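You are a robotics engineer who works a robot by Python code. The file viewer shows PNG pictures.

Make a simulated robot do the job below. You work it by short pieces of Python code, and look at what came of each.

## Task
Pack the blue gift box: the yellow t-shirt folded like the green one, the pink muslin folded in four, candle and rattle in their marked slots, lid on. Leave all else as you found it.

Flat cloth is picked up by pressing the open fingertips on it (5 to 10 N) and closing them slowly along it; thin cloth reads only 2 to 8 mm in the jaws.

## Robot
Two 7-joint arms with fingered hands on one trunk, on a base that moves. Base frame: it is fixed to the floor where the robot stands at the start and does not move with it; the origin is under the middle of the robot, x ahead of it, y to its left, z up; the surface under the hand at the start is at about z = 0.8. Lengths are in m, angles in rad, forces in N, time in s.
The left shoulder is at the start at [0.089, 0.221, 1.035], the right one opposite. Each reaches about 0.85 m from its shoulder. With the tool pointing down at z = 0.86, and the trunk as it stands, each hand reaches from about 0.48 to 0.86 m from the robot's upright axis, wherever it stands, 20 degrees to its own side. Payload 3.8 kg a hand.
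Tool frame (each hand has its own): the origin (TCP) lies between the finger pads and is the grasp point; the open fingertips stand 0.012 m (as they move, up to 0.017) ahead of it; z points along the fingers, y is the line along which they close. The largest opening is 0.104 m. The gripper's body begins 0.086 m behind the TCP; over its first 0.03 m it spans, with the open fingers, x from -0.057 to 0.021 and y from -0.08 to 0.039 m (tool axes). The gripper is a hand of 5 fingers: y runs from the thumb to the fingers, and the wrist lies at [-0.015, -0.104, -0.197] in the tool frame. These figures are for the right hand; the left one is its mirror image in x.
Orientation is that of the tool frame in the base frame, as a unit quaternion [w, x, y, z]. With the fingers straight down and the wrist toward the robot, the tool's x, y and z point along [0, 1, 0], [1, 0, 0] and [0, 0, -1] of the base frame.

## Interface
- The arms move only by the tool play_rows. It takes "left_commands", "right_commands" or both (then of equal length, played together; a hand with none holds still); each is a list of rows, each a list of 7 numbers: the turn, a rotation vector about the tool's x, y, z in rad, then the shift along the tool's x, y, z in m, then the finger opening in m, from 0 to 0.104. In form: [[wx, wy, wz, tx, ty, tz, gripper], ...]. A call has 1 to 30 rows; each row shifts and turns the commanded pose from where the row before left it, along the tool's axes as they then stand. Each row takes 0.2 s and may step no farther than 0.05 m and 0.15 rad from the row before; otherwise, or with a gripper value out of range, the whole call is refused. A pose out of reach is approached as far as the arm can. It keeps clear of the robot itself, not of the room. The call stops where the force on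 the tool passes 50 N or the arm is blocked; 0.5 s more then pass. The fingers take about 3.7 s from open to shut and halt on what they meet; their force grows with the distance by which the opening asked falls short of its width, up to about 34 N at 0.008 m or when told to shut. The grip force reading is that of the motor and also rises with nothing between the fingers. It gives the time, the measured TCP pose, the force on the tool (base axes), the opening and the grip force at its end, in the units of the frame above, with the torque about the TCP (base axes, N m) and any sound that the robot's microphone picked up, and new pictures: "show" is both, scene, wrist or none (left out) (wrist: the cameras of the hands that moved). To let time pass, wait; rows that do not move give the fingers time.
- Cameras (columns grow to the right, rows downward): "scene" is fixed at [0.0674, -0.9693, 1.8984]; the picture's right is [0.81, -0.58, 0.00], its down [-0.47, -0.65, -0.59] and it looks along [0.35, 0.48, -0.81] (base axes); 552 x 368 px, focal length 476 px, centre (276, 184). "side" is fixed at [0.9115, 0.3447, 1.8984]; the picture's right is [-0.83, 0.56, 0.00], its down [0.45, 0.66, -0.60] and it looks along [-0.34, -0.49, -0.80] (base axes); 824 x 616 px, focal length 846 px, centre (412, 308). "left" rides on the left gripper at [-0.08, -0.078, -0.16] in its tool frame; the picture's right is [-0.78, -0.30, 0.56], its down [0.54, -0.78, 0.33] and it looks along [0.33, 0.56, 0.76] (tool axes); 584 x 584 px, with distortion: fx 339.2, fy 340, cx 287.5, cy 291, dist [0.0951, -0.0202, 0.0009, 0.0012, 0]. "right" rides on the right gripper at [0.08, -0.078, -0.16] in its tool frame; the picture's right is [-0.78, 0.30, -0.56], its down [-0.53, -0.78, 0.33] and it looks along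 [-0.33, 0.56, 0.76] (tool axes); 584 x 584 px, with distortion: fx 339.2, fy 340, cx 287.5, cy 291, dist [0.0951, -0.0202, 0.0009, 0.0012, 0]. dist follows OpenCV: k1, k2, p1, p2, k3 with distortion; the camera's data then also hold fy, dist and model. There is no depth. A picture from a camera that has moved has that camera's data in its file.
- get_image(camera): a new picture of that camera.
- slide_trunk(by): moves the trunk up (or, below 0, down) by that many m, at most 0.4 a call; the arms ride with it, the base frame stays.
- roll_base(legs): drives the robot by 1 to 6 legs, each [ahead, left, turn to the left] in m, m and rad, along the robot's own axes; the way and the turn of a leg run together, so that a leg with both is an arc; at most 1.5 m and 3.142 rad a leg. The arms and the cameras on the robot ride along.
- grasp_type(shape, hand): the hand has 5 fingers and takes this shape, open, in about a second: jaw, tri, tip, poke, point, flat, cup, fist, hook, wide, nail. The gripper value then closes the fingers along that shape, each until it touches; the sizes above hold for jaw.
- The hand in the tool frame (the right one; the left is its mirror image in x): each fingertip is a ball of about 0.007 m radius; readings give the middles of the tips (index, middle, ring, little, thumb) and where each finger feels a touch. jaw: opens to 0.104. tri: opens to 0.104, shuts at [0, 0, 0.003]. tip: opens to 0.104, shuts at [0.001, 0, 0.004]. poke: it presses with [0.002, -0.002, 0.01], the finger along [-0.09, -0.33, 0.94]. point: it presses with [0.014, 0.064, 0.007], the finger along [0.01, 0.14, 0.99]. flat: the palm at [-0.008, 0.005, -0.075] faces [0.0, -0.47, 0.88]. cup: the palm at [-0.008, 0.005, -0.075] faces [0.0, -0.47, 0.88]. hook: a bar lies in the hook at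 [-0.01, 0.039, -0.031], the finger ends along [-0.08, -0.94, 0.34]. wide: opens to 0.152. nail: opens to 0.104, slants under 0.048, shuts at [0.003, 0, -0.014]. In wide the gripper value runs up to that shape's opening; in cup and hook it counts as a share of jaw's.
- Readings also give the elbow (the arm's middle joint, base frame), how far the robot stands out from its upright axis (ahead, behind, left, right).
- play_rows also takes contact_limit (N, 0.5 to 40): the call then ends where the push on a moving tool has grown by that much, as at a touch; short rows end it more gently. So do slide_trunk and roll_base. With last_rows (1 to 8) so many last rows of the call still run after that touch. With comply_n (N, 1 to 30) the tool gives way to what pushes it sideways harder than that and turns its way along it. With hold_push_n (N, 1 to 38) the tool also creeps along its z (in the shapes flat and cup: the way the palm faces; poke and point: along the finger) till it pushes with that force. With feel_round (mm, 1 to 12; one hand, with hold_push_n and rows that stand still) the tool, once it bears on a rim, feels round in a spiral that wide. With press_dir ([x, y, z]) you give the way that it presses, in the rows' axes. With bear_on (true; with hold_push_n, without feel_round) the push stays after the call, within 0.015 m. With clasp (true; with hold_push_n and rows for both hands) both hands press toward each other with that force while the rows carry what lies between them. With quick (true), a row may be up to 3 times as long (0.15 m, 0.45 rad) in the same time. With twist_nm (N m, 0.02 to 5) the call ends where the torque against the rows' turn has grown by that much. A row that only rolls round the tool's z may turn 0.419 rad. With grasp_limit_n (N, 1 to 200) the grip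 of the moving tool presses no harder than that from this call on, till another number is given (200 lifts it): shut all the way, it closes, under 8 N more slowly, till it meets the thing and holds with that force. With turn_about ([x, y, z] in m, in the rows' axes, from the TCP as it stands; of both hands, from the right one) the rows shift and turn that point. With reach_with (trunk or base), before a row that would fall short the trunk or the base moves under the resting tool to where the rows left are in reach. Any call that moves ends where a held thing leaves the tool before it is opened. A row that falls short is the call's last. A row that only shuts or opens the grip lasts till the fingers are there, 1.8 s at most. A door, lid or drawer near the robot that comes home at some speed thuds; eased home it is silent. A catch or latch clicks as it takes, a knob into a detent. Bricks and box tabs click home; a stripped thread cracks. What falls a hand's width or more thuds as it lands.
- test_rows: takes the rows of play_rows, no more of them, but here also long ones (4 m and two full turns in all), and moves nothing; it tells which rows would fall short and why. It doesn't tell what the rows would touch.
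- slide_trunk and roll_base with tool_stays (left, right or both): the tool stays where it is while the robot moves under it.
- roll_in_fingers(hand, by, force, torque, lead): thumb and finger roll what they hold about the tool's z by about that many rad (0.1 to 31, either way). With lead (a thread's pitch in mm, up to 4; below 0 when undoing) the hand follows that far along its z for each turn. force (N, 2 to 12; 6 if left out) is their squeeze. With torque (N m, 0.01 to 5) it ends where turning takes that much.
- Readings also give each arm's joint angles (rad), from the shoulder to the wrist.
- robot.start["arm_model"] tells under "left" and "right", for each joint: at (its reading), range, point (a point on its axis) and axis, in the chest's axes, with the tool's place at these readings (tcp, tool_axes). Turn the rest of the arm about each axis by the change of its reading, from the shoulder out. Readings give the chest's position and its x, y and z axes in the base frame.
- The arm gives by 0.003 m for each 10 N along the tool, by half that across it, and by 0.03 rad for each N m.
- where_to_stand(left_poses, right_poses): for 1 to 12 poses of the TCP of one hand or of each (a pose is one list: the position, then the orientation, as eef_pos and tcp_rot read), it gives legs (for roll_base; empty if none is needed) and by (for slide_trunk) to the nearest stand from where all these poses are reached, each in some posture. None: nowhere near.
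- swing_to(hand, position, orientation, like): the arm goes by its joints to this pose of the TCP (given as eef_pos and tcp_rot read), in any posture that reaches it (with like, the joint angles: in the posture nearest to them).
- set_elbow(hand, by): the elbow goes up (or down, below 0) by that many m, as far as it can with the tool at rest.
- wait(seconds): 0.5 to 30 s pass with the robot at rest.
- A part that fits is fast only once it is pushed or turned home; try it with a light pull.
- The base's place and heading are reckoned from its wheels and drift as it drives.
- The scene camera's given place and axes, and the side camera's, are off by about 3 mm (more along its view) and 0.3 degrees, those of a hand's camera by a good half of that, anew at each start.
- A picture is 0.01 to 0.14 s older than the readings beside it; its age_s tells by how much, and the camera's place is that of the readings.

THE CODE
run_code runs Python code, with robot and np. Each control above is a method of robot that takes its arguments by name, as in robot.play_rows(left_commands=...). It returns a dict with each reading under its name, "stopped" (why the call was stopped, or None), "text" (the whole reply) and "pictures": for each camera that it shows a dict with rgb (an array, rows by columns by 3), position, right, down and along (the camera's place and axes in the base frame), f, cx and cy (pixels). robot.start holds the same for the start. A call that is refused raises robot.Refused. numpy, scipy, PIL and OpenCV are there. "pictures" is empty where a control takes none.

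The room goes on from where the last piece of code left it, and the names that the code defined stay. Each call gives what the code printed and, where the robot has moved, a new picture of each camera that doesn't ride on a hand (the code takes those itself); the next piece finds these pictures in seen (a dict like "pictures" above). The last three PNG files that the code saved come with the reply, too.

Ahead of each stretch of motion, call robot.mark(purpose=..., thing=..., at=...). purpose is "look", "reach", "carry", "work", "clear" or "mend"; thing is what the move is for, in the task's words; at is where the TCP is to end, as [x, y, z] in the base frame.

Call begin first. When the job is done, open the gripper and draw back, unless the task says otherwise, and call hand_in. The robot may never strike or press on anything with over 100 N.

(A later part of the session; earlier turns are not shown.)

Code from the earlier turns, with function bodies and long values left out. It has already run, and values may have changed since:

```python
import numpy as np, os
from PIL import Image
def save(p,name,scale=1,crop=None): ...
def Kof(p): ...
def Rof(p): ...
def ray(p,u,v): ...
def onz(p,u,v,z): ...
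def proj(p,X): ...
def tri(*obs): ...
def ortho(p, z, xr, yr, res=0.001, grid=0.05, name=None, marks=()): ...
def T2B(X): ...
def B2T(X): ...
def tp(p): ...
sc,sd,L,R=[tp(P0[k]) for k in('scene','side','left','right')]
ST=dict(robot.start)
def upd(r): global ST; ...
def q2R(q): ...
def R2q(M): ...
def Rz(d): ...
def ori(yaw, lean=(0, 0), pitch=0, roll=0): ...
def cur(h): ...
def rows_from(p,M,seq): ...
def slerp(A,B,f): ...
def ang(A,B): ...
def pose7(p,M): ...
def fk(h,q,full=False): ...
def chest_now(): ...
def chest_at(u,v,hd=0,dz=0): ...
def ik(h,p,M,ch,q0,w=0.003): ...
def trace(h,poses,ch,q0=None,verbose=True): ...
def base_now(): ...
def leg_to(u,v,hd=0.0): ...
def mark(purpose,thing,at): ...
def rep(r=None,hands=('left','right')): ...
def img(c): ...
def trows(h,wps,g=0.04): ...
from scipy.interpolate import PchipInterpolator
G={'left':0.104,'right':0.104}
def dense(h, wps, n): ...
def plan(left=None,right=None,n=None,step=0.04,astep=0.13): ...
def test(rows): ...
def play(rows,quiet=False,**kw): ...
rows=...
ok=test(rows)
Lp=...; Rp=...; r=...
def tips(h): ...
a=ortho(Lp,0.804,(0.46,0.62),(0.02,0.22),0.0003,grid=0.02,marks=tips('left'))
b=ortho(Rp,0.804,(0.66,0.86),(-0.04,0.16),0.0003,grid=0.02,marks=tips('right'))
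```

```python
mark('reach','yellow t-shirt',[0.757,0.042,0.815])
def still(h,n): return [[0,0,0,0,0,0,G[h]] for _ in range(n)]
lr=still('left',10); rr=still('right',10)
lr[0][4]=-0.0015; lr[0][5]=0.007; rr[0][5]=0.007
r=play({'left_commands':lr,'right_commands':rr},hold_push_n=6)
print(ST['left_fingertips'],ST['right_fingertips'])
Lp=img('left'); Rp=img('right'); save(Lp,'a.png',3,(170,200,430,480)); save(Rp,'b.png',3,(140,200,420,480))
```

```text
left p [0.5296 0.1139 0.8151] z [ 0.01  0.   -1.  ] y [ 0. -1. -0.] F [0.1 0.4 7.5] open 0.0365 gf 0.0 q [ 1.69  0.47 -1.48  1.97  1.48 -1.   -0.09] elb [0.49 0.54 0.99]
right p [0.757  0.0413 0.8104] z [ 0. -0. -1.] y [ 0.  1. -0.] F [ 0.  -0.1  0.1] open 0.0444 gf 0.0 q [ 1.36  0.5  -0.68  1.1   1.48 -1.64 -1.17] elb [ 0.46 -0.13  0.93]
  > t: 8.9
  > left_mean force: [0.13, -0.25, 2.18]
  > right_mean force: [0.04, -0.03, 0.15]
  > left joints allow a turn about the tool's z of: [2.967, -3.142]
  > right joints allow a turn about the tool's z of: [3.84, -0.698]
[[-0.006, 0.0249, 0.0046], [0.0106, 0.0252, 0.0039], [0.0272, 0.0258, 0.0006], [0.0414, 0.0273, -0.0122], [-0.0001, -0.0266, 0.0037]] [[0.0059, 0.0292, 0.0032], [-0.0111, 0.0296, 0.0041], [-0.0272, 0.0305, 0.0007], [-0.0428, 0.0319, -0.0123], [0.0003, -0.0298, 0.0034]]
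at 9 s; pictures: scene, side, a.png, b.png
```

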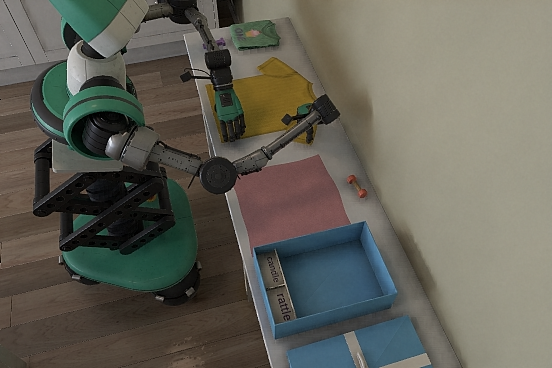

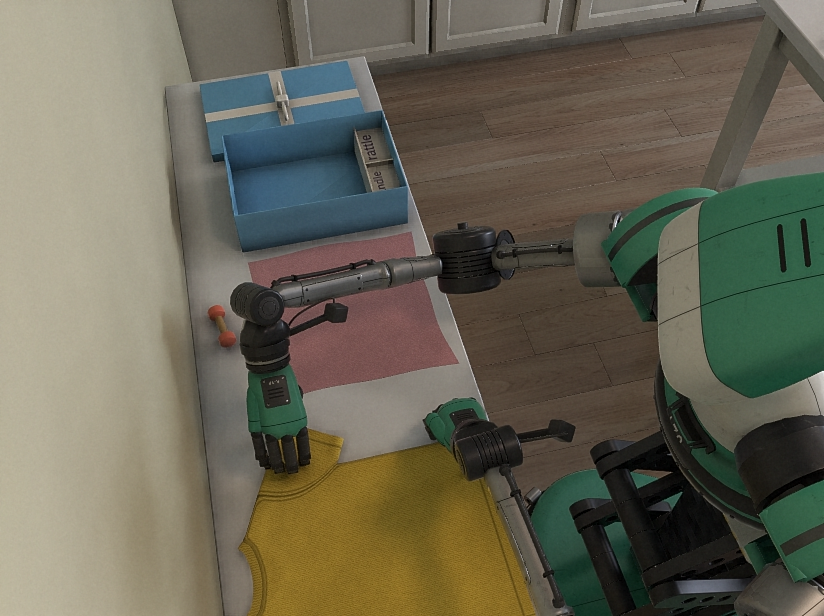

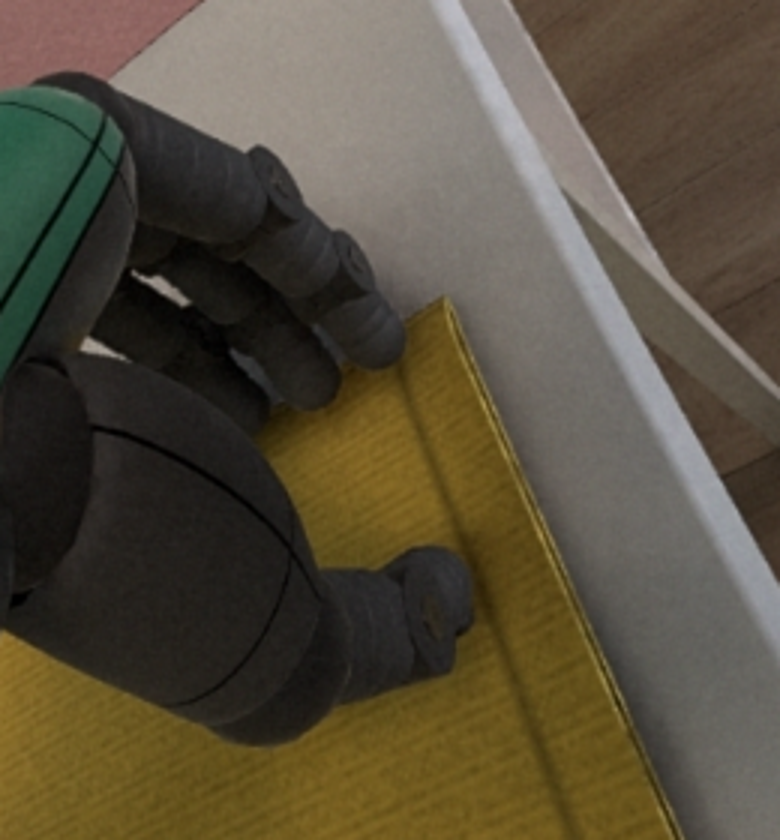

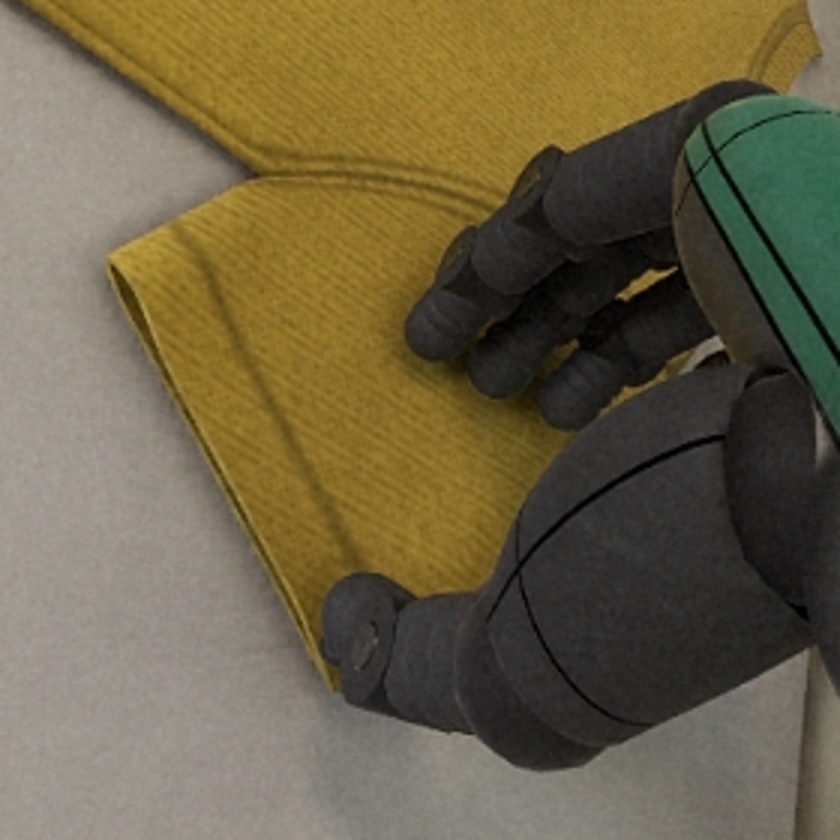

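```python
def press(hs,f=6,n=5,tries=3):
    for i in range(tries):
        r=play({h+'_commands':still(h,n) for h in hs},hold_push_n=f,quiet=True)
        if all(ST[h+'_ft_force'][2]>0.65*f for h in hs): break
    rep(r,hs); return r
def pinch(sides,f=6,dg=0.004,rest=0.006,extra=3,**kw):
    # sides: hand -> +1 fingers stay, -1 thumb stays, 0 symmetric
    n=int(np.ceil(max(G[h] for h in sides)/dg)); rows={}
    for h,sg in sides.items():
        g0=G[h]; gs=np.linspace(g0,0,n+1)[1:]; prev=g0; rs=[]
        for g in gs:
            ge=max(g,rest); rs.append([0,0,0,0,sg*(prev-ge)/2,0,float(g)]); prev=ge
        rs+=[[0,0,0,0,0,0,0.0]]*extra; rows[h+'_commands']=rs
    return play(rows,hold_push_n=f,**kw)
mark('work','yellow t-shirt',[0.757,0.06,0.81])
press(['left','right'])
if min(ST['left_ft_force'][2],ST['right_ft_force'][2])>3.5:
    r=pinch({'left':-1,'right':1})
    print(ST['left_fingertips'],ST['right_fingertips'])
Lp=img('left'); Rp=img('right'); save(Lp,'a.png',3,(170,200,430,480)); save(Rp,'b.png',3,(140,200,420,480))
```

```text
left p [0.5293 0.1135 0.8149] z [ 0. -0. -1.] y [ 0. -1.  0.] F [-0.1 -1.1  6.5] open 0.0261 gf 0.9 q [ 1.68  0.47 -1.48  1.97  1.48 -1.   -0.09] elb [0.49 0.54 0.99]
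right p [0.7566 0.0413 0.8083] z [ 0.01 -0.   -1.  ] y [ 0.  1. -0.] F [ 0.  -0.4  5.3] open 0.0447 gf 0.0 q [ 1.35  0.5  -0.68  1.11  1.48 -1.64 -1.17] elb [ 0.46 -0.13  0.93]
left p [0.5291 0.1282 0.8152] z [ 0. -0. -1.] y [ 0. -1.  0.] F [ 1.  -1.   7.3] open 0.0026 gf 34.2 q [ 1.67  0.52 -1.47  2.    1.5  -1.   -0.11] elb [0.48 0.56 0.99]
right p [0.7571 0.0603 0.8079] z [ 0.01 -0.   -1.  ] y [ 0.  1. -0.] F [ 0.2 -0.2  7.6] open 0.0052 gf 34.0 q [ 1.35  0.47 -0.69  1.11  1.47 -1.62 -1.14] elb [ 0.46 -0.12  0.93]
  > t: 15.2
  > left_mean force: [0.45, -1.05, 7.03]
  > right_mean force: [-0.12, -0.19, 7.34]
  > left joints allow a turn about the tool's z of: [2.967, -2.793]
  > right joints allow a turn about the tool's z of: [3.84, -0.698]
[[-0.0069, 0.0118, 0.0038], [0.0111, 0.0063, 0.0035], [0.0271, 0.0039, 0.0011], [0.0418, 0.0058, -0.0115], [-0.0019, 0.0011, -0.0014]] [[0.0092, 0.0124, 0.0038], [-0.0107, 0.0079, 0.0021], [-0.0268, 0.0056, -0.0002], [-0.0424, 0.008, -0.0126], [0.0028, 0.0042, -0.0019]]
at 15 s; pictures: scene, side, a.png, b.png
```

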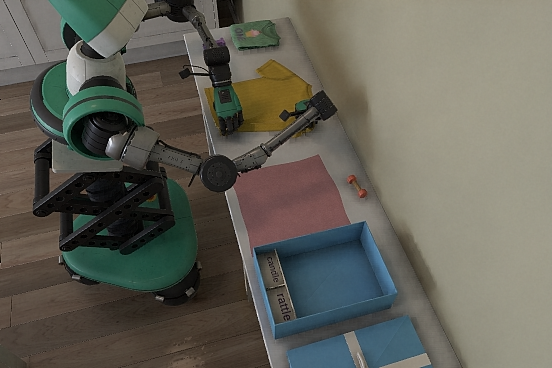

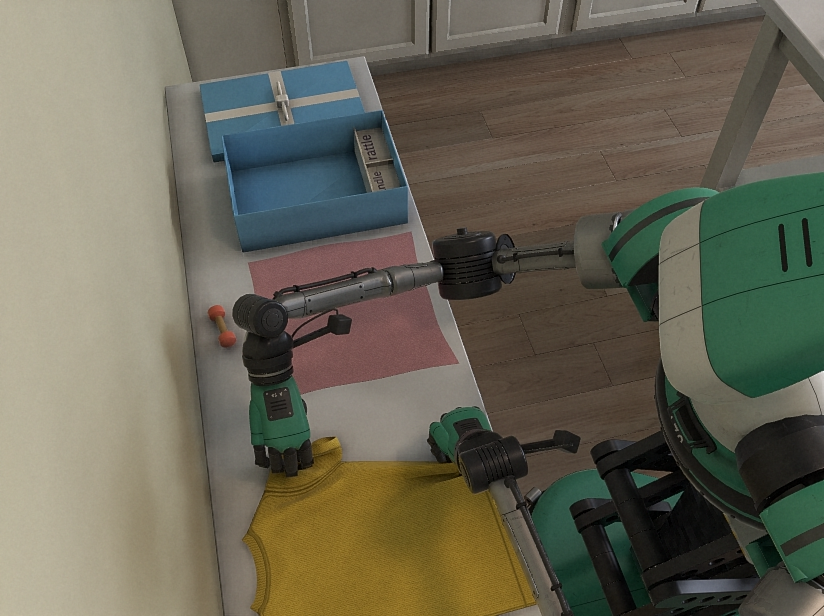

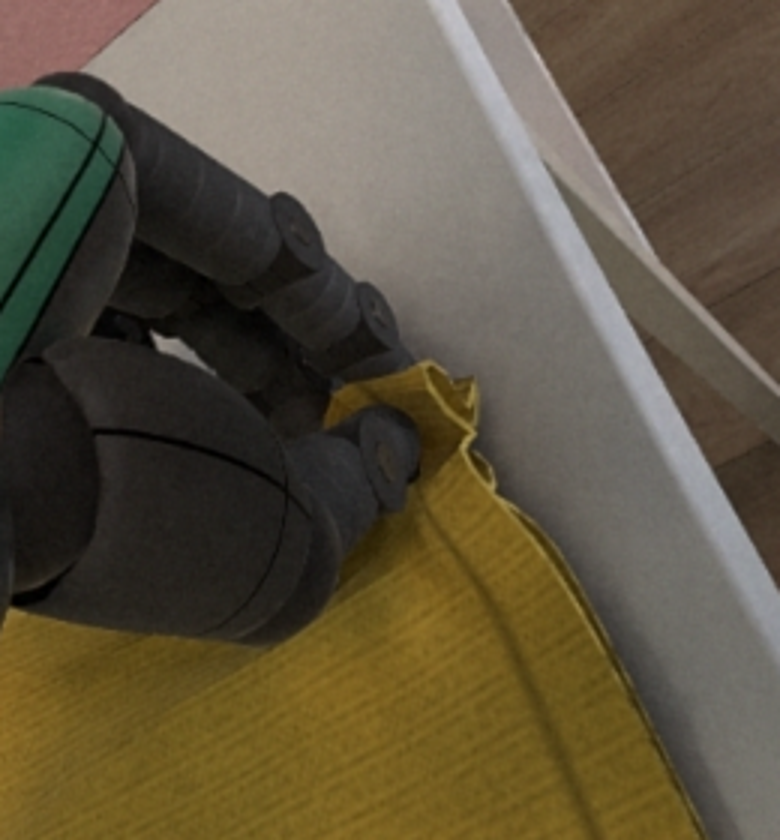

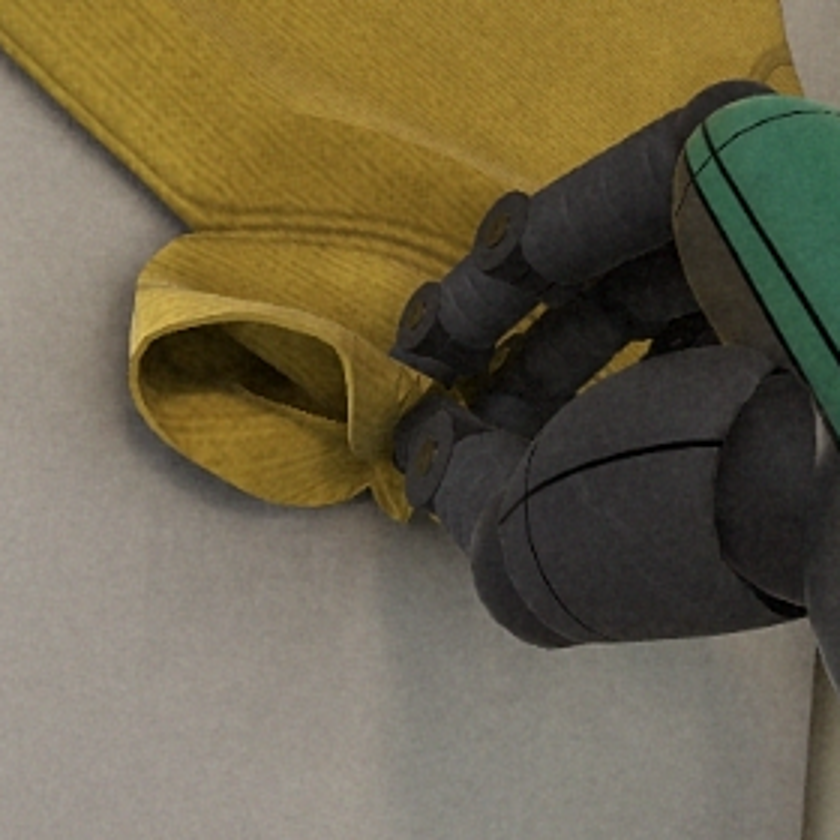

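```python
def fixed():
    return img('scene'),img('side')
sc,sd=fixed()
ortho(sc,0.802,(0.42,0.92),(-0.1,0.7),0.0007,name='a.png');
ortho(sd,0.802,(0.42,0.92),(-0.1,0.45),0.0006,name='b.png');
Image.fromarray(np.hstack([Lp['rgb'],Rp['rgb']])).resize((1600,800)).save('c.png')
```

```text
at 18 s; pictures: a.png, b.png, c.png
```

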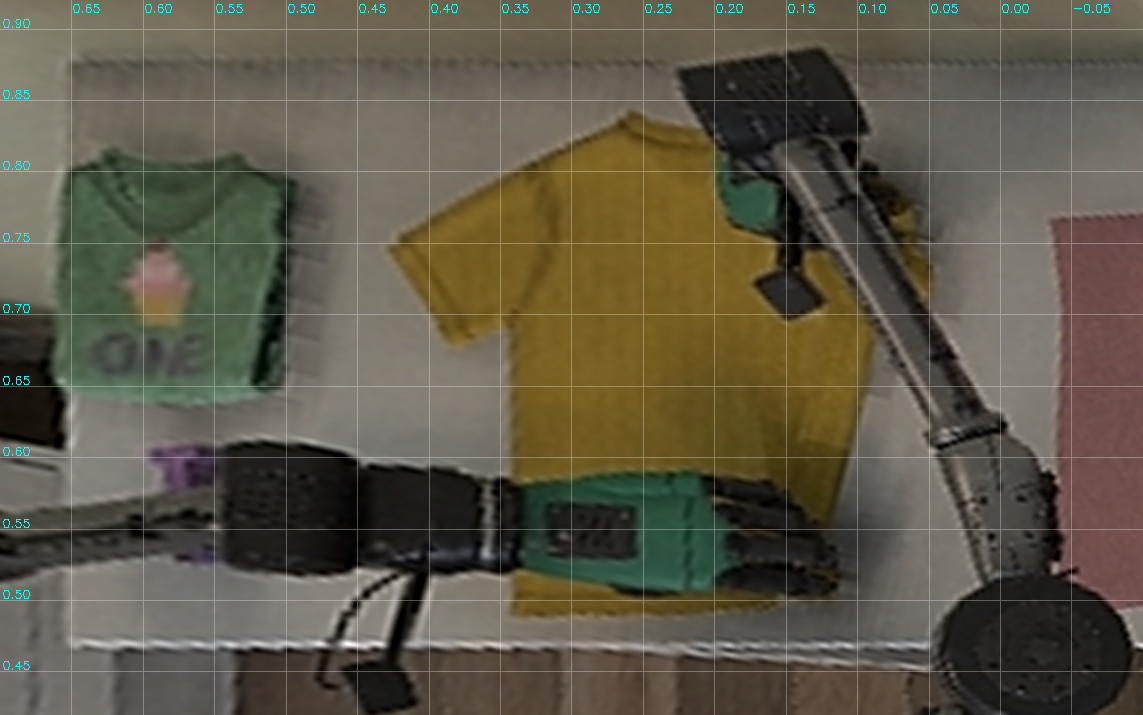

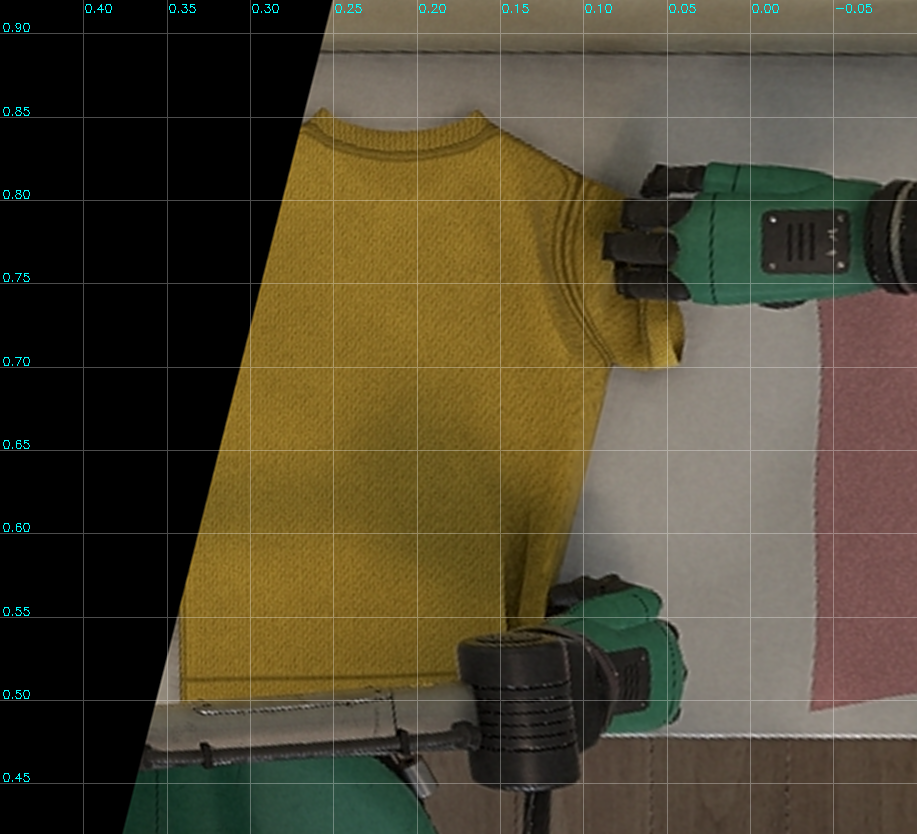

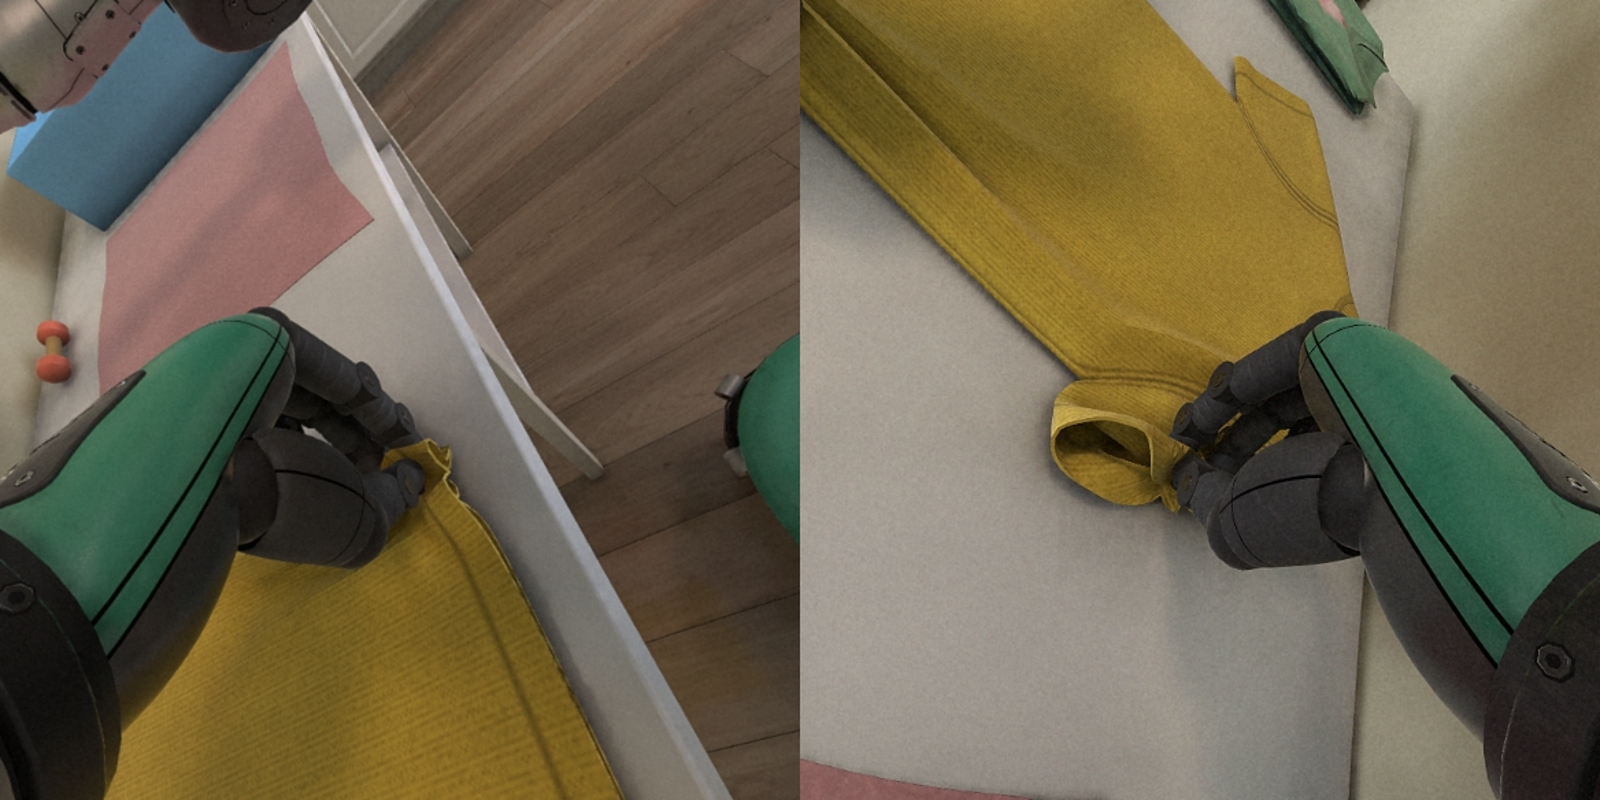

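```python
ZT={'left':0.803,'right':0.796}
CG=np.array([0,0.005,0.003])
def at_grip(c,M,g,cg=None): return (np.array(c,float)-M@(CG if cg is None else np.array(cg)),M,g)
def grip_pt(h): p,M=cur(h); return p+M@CG
print(grip_pt('left'),grip_pt('right'))
def arcL(ph):
    f=ph/180; s_,c_=np.sin(np.radians(ph)),np.cos(np.radians(ph))
    r=0.016 if ph<90 else 0.024
    return at_grip([0.529,0.139-r*c_,ZT['left']+0.009+0.009*f+0.018*s_],ori(-90,(0,30*f)),0.0)
def arcR(ph):
    f=ph/180; s_,c_=np.sin(np.radians(ph)),np.cos(np.radians(ph))
    r=0.073 if ph<90 else 0.076
    return at_grip([0.757,0.139-r*c_,ZT['right']+0.009+0.012*f+0.060*s_],ori(90,(0,30*f)),0.0)
full=plan(left=[arcL(a) for a in range(15,181,15)],right=[arcR(a) for a in range(15,181,15)],n=16)
if test(full):
    mark('work','yellow t-shirt',arcR(180)[0])
    r=play(plan(left=[arcL(a) for a in range(15,106,15)],right=[arcR(a) for a in range(15,106,15)],n=10))
def wrists(name='c.png'):
    global Lp,Rp
    Lp=img('left'); Rp=img('right'); Image.fromarray(np.hstack([Lp['rgb'],Rp['rgb']])).resize((1700,850),Image.BICUBIC).save(name)
wrists()
```

```text
[0.5291 0.1232 0.8122] [0.7571 0.0653 0.8049]
rows 16 | every row is in reach
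left p [0.5298 0.1511 0.8332] z [-0.01 -0.3  -0.95] y [-0.   -0.95  0.3 ] F [ 0.3 -0.1 -0.1] open 0.0012 gf 33.9 q [ 1.5   0.77 -1.34  2.13  1.64 -0.77 -0.36] elb [0.44 0.62 0.96]
right p [0.7566 0.1544 0.871 ] z [-0.   -0.3  -0.95] y [-0.    0.95 -0.3 ] F [-0.1 -0.4 -0.1] open 0.0032 gf 33.9 q [ 1.63  0.21 -0.92  1.01  1.31 -1.73 -0.88] elb [ 0.5  -0.05  0.99]
  > t: 23.9
  > left joints allow a turn about the tool's z of: [2.967, -2.793]
  > right joints allow a turn about the tool's z of: [3.142, -0.349]
at 24 s; pictures: scene, side, c.png
```

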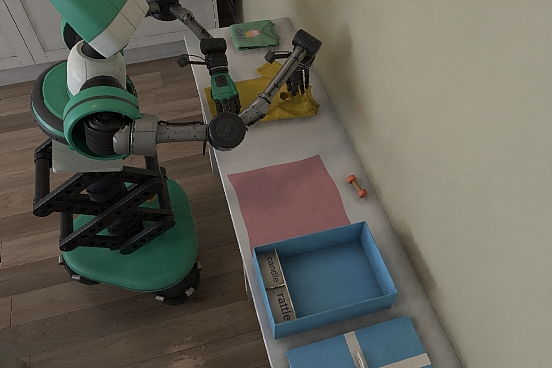

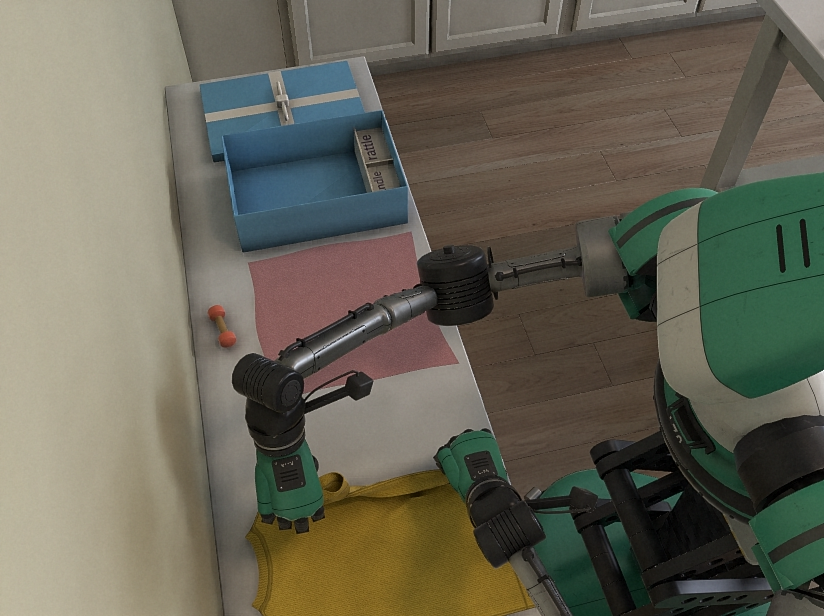

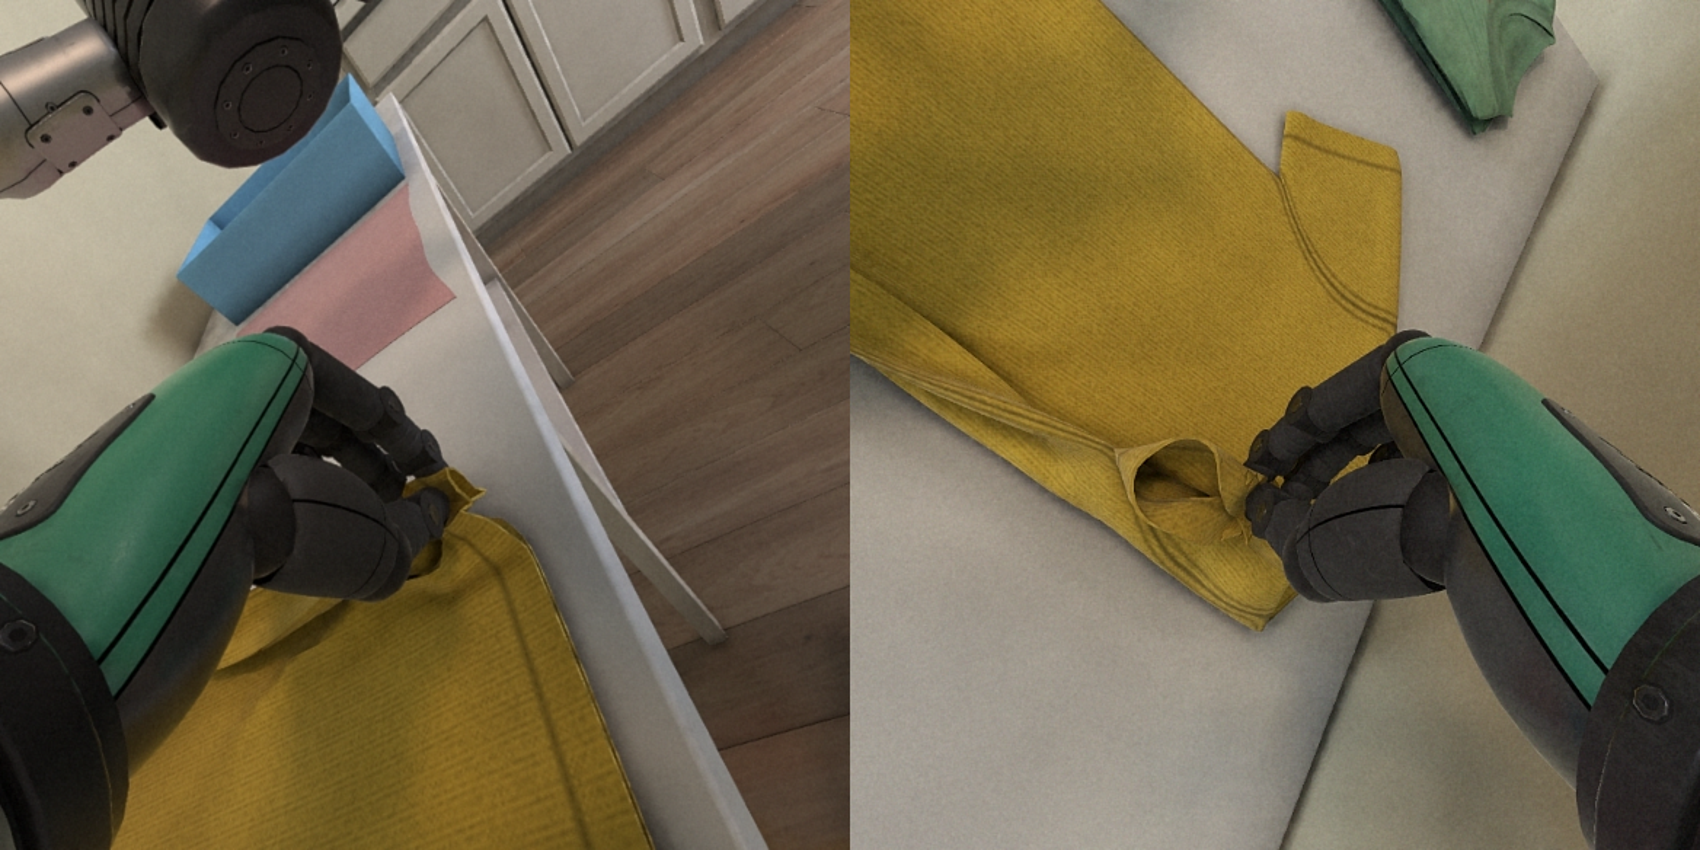

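```python
sc,sd=fixed()
save(sd,'a.png',4,(230,420,550,616))
ortho(Rp,0.80,(0.55,0.92),(0.0,0.5),0.0005,name='b.png');
save(sc,'c.png',7,(190,45,340,145))
```

```text
at 27 s; pictures: a.png, b.png, c.png
```

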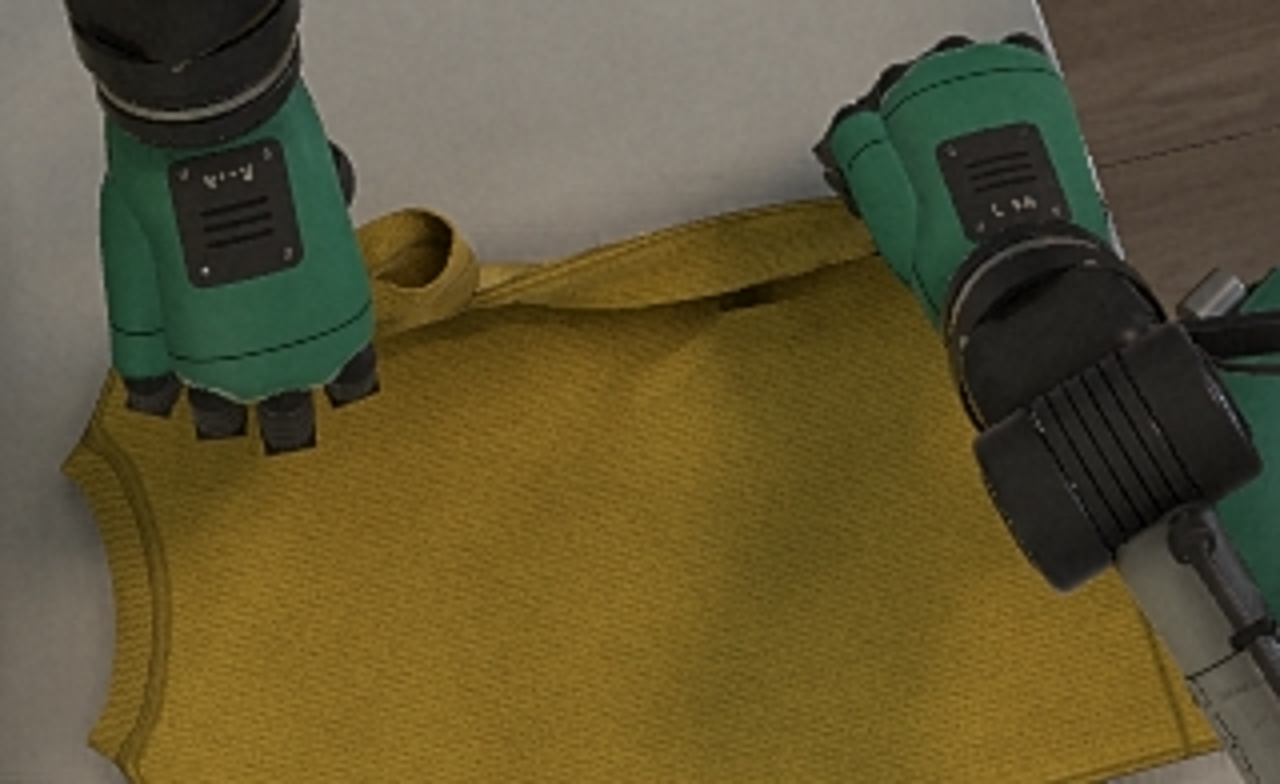

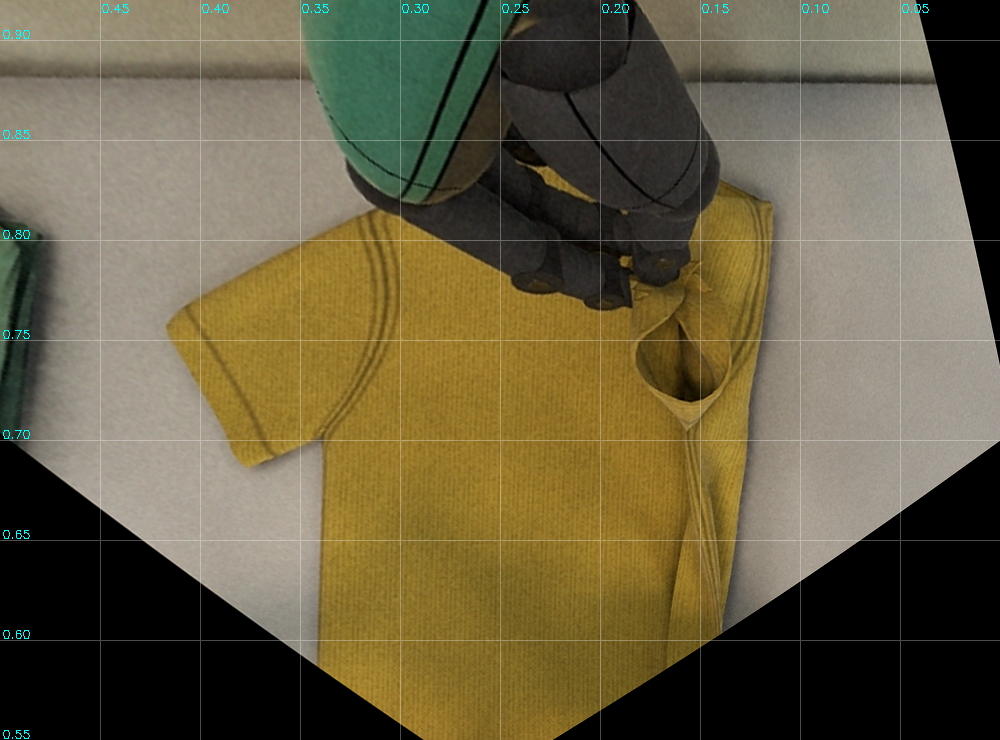

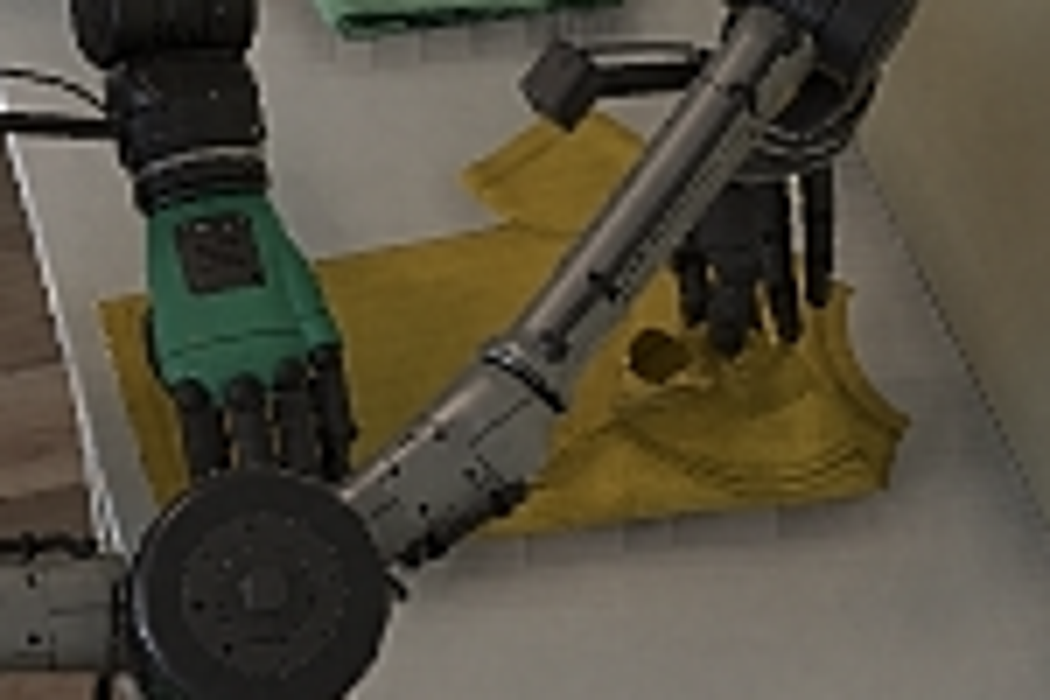

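```python
rows=plan(left=[at_grip([0.529,0.155,0.828],ori(-90,(0,30)),0.0),at_grip([0.529,0.160,0.821],ori(-90,(0,42)),0.0)],
          right=[at_grip([0.757,0.203,0.855],ori(90,(0,25)),0.0),at_grip([0.757,0.227,0.820],ori(90,(0,30)),0.0)],n=8)
if test(rows): r=play(rows)
wrists(); sc,sd=fixed()
save(sd,'a.png',4,(230,420,550,616))
ortho(Rp,0.80,(0.55,0.92),(0.0,0.5),0.0005,name='b.png');
```

```text
rows 8 | every row is in reach
left p [0.5287 0.1661 0.8197] z [ 0.   -0.67 -0.74] y [-0.   -0.74  0.67] F [0.7 0.2 0.5] open 0.0012 gf 34.2 q [ 1.01  0.91 -1.1   2.11  2.15 -0.55 -1.15] elb [0.37 0.65 0.9 ]
right p [0.7563 0.2243 0.8243] z [-0.   -0.5  -0.86] y [ 0.    0.86 -0.5 ] F [-0.3 -0.   0.7] open 0.0032 gf 33.7 q [ 1.72 -0.08 -1.15  0.68  1.24 -1.65 -0.86] elb [0.5  0.04 1.01]
  > t: 32.3
  > left joints allow a turn about the tool's z of: [2.793, -0.349]
  > right joints allow a turn about the tool's z of: [2.443, 0.0]
at 33 s; pictures: scene, side, c.png, a.png, b.png
```

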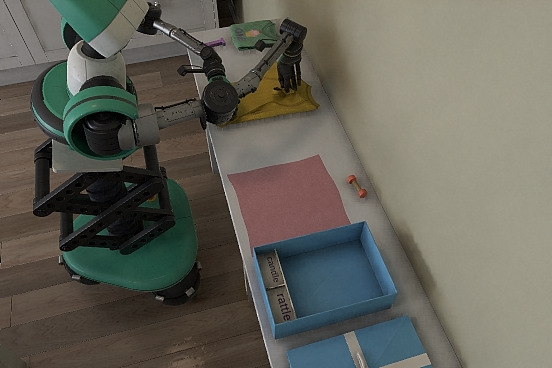

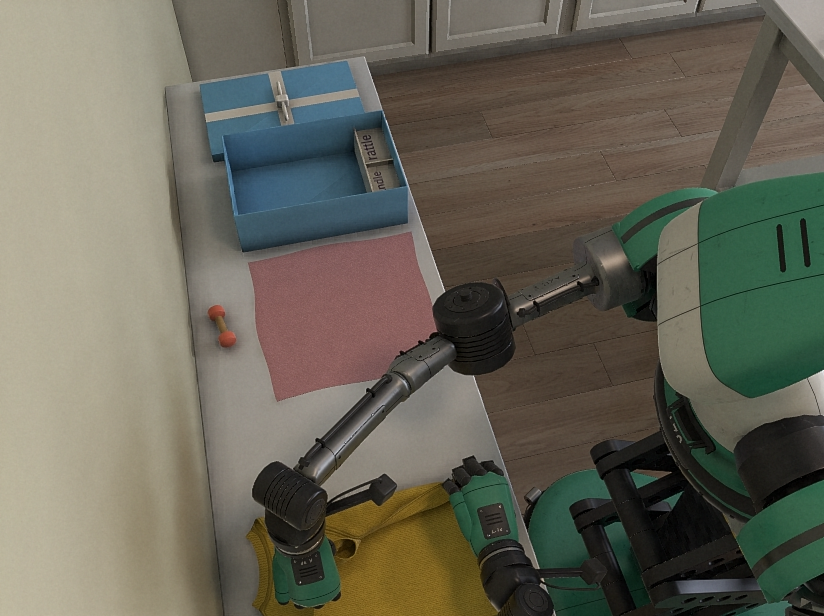

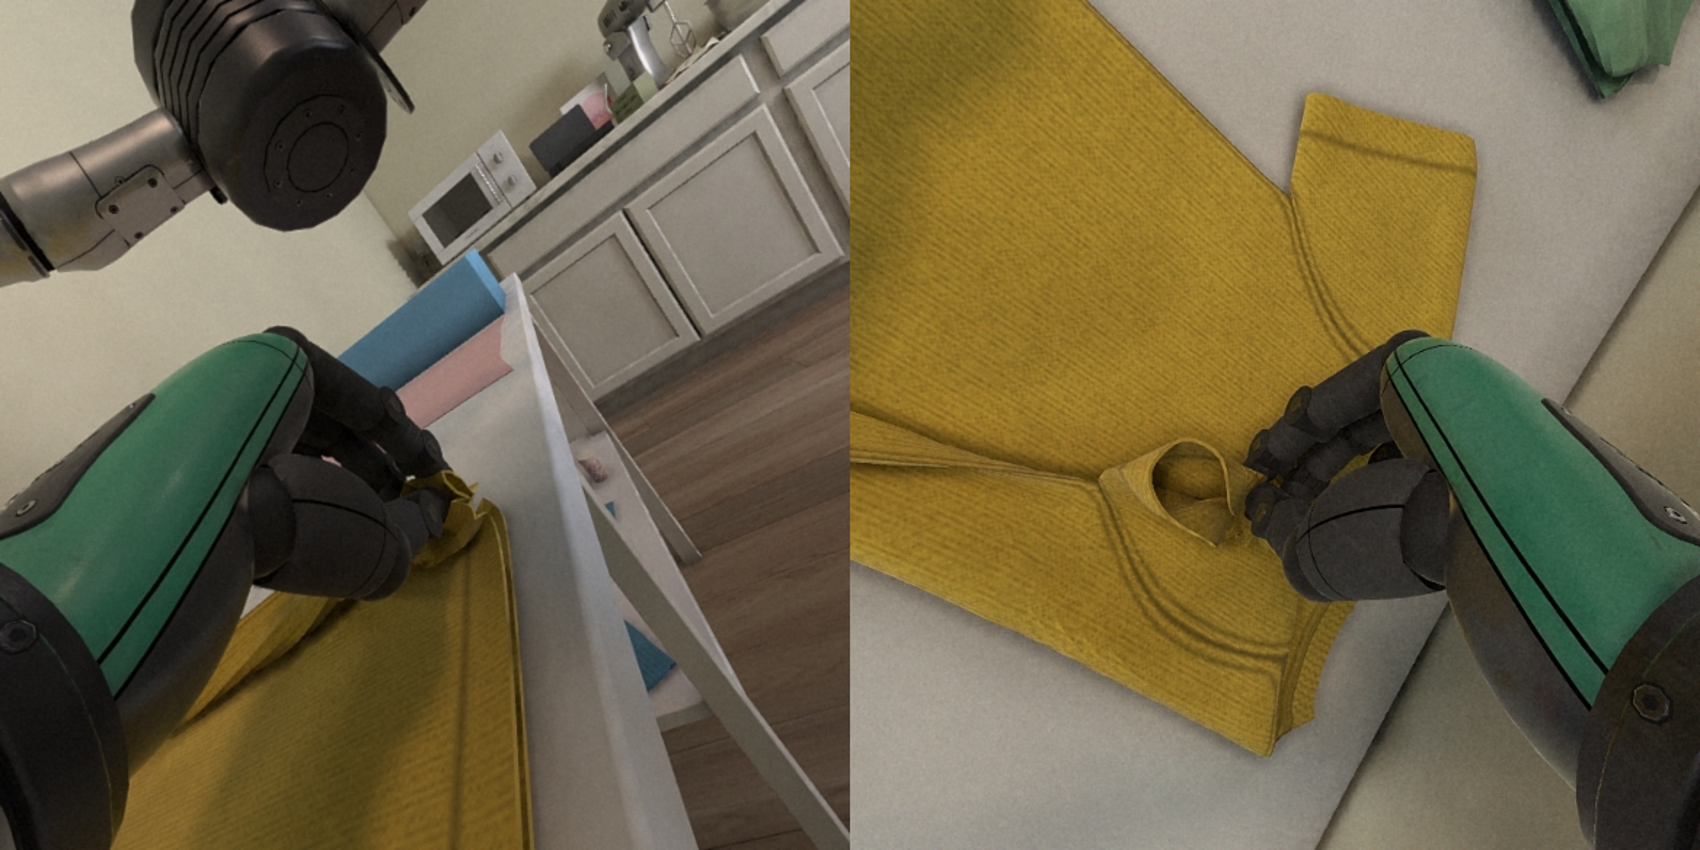

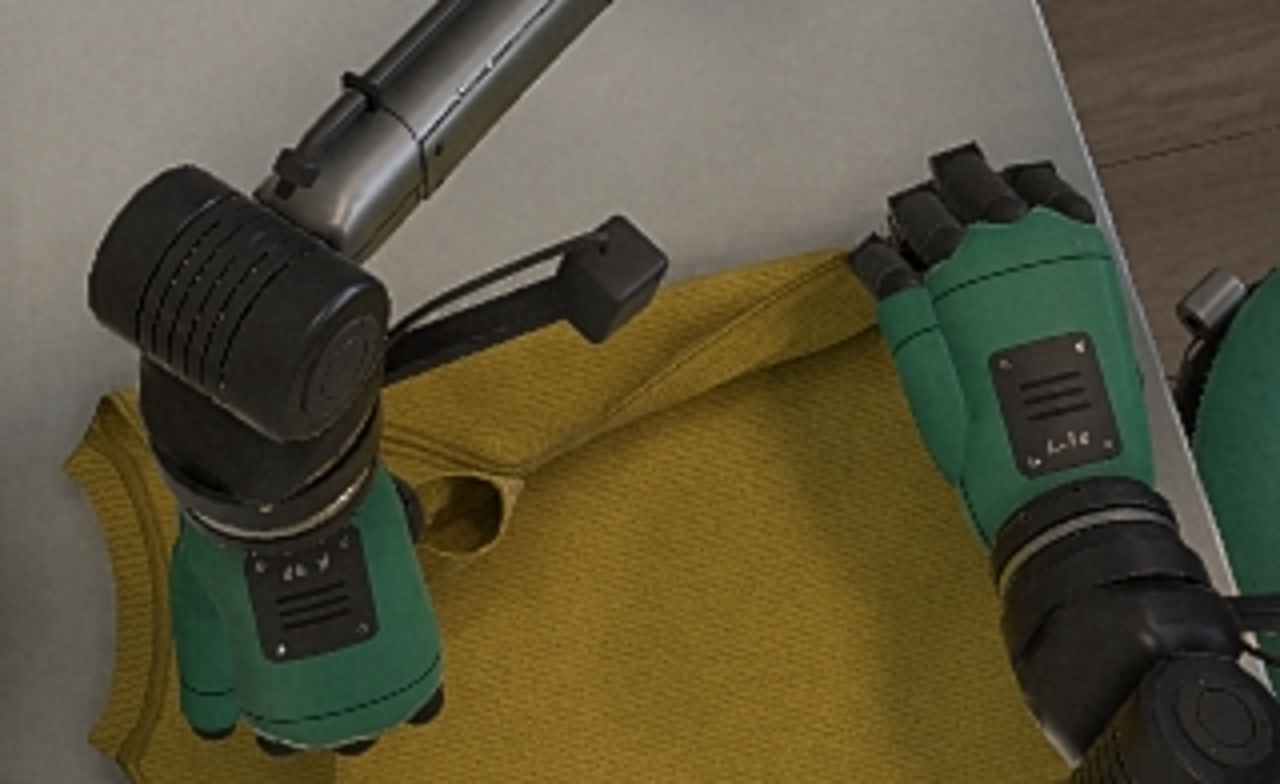

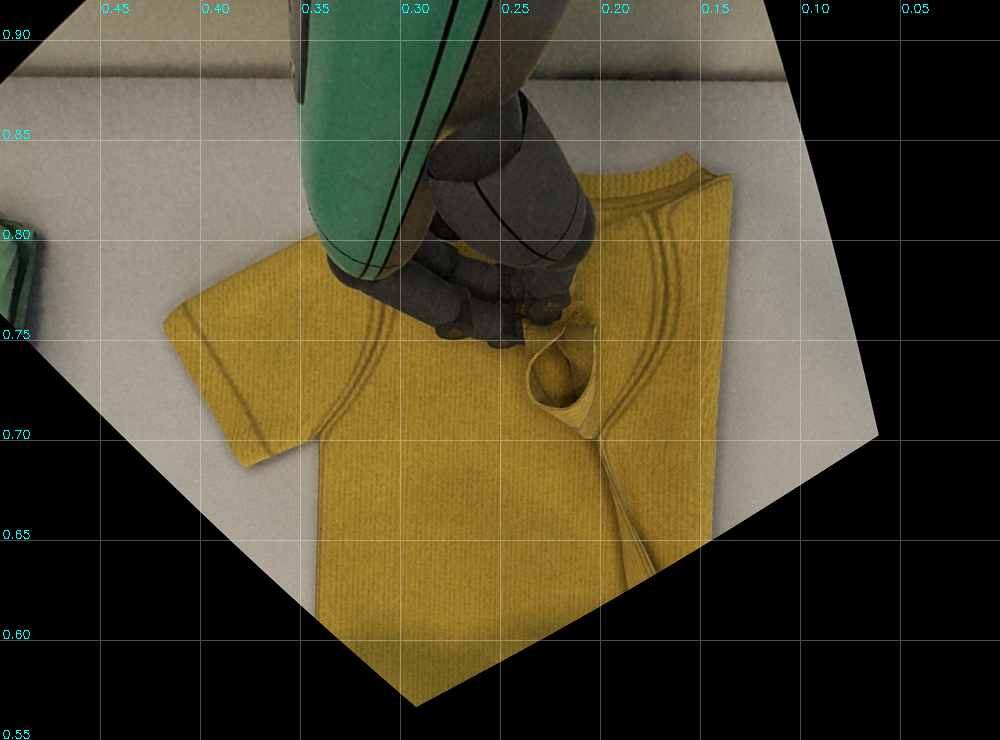

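```python
def fing(c,M,g): return at_grip(c,M,g,[0,0.007+g/2,0.004])
def thumb(c,M,g): return at_grip(c,M,g,[0,-0.008-g/2,0.003])
print(tips('left'),tips('right'))
mark('clear','yellow t-shirt',[0.757,0.25,0.83])
rows=plan(left=[fing([0.529,0.154,0.825],ori(-90,(0,22)),0.022),fing([0.529,0.154,0.822],ori(-90,(0,0)),0.045)],
          right=[thumb([0.757,0.223,0.824],ori(90,(0,12)),0.022),thumb([0.757,0.223,0.820],ori(90,(0,-3)),0.045)],n=10)
if test(rows): r=play(rows)
wrists(); sc,sd=fixed()
save(sd,'a.png',4,(230,420,550,616))
```

```text
[[0.5219 0.1541 0.8238]
 [0.541  0.1595 0.8223]
 [0.5564 0.164  0.8214]
 [0.5715 0.1702 0.8316]
 [0.5275 0.1654 0.822 ]] [[0.7487 0.2322 0.8137]
 [0.768  0.2314 0.817 ]
 [0.7842 0.2285 0.8215]
 [0.7983 0.237  0.8313]
 [0.755  0.2285 0.8243]]
rows 10 | every row is in reach
left p [0.5295 0.1839 0.8255] z [ 0.  0. -1.] y [ 0.01 -1.   -0.  ] F [-0.1 -0.  -0.3] open 0.0467 gf 0.0 q [ 1.67  0.71 -1.42  2.12  1.58 -1.03 -0.19] elb [0.46 0.61 1.  ]
right p [0.7578 0.2529 0.8253] z [ 0.    0.05 -1.  ] y [0.   1.   0.05] F [ 0.3 -0.1  0. ] open 0.0441 gf 0.1 q [ 1.5   0.15 -0.9   0.99  1.48 -1.41 -0.93] elb [ 0.5  -0.03  0.95]
  > t: 35.5
  > left joints allow a turn about the tool's z of: [2.967, -2.793]
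  > right joints allow a turn about the tool's z of: [2.967, -0.349]
at 36 s; pictures: scene, side, c.png, a.png
```

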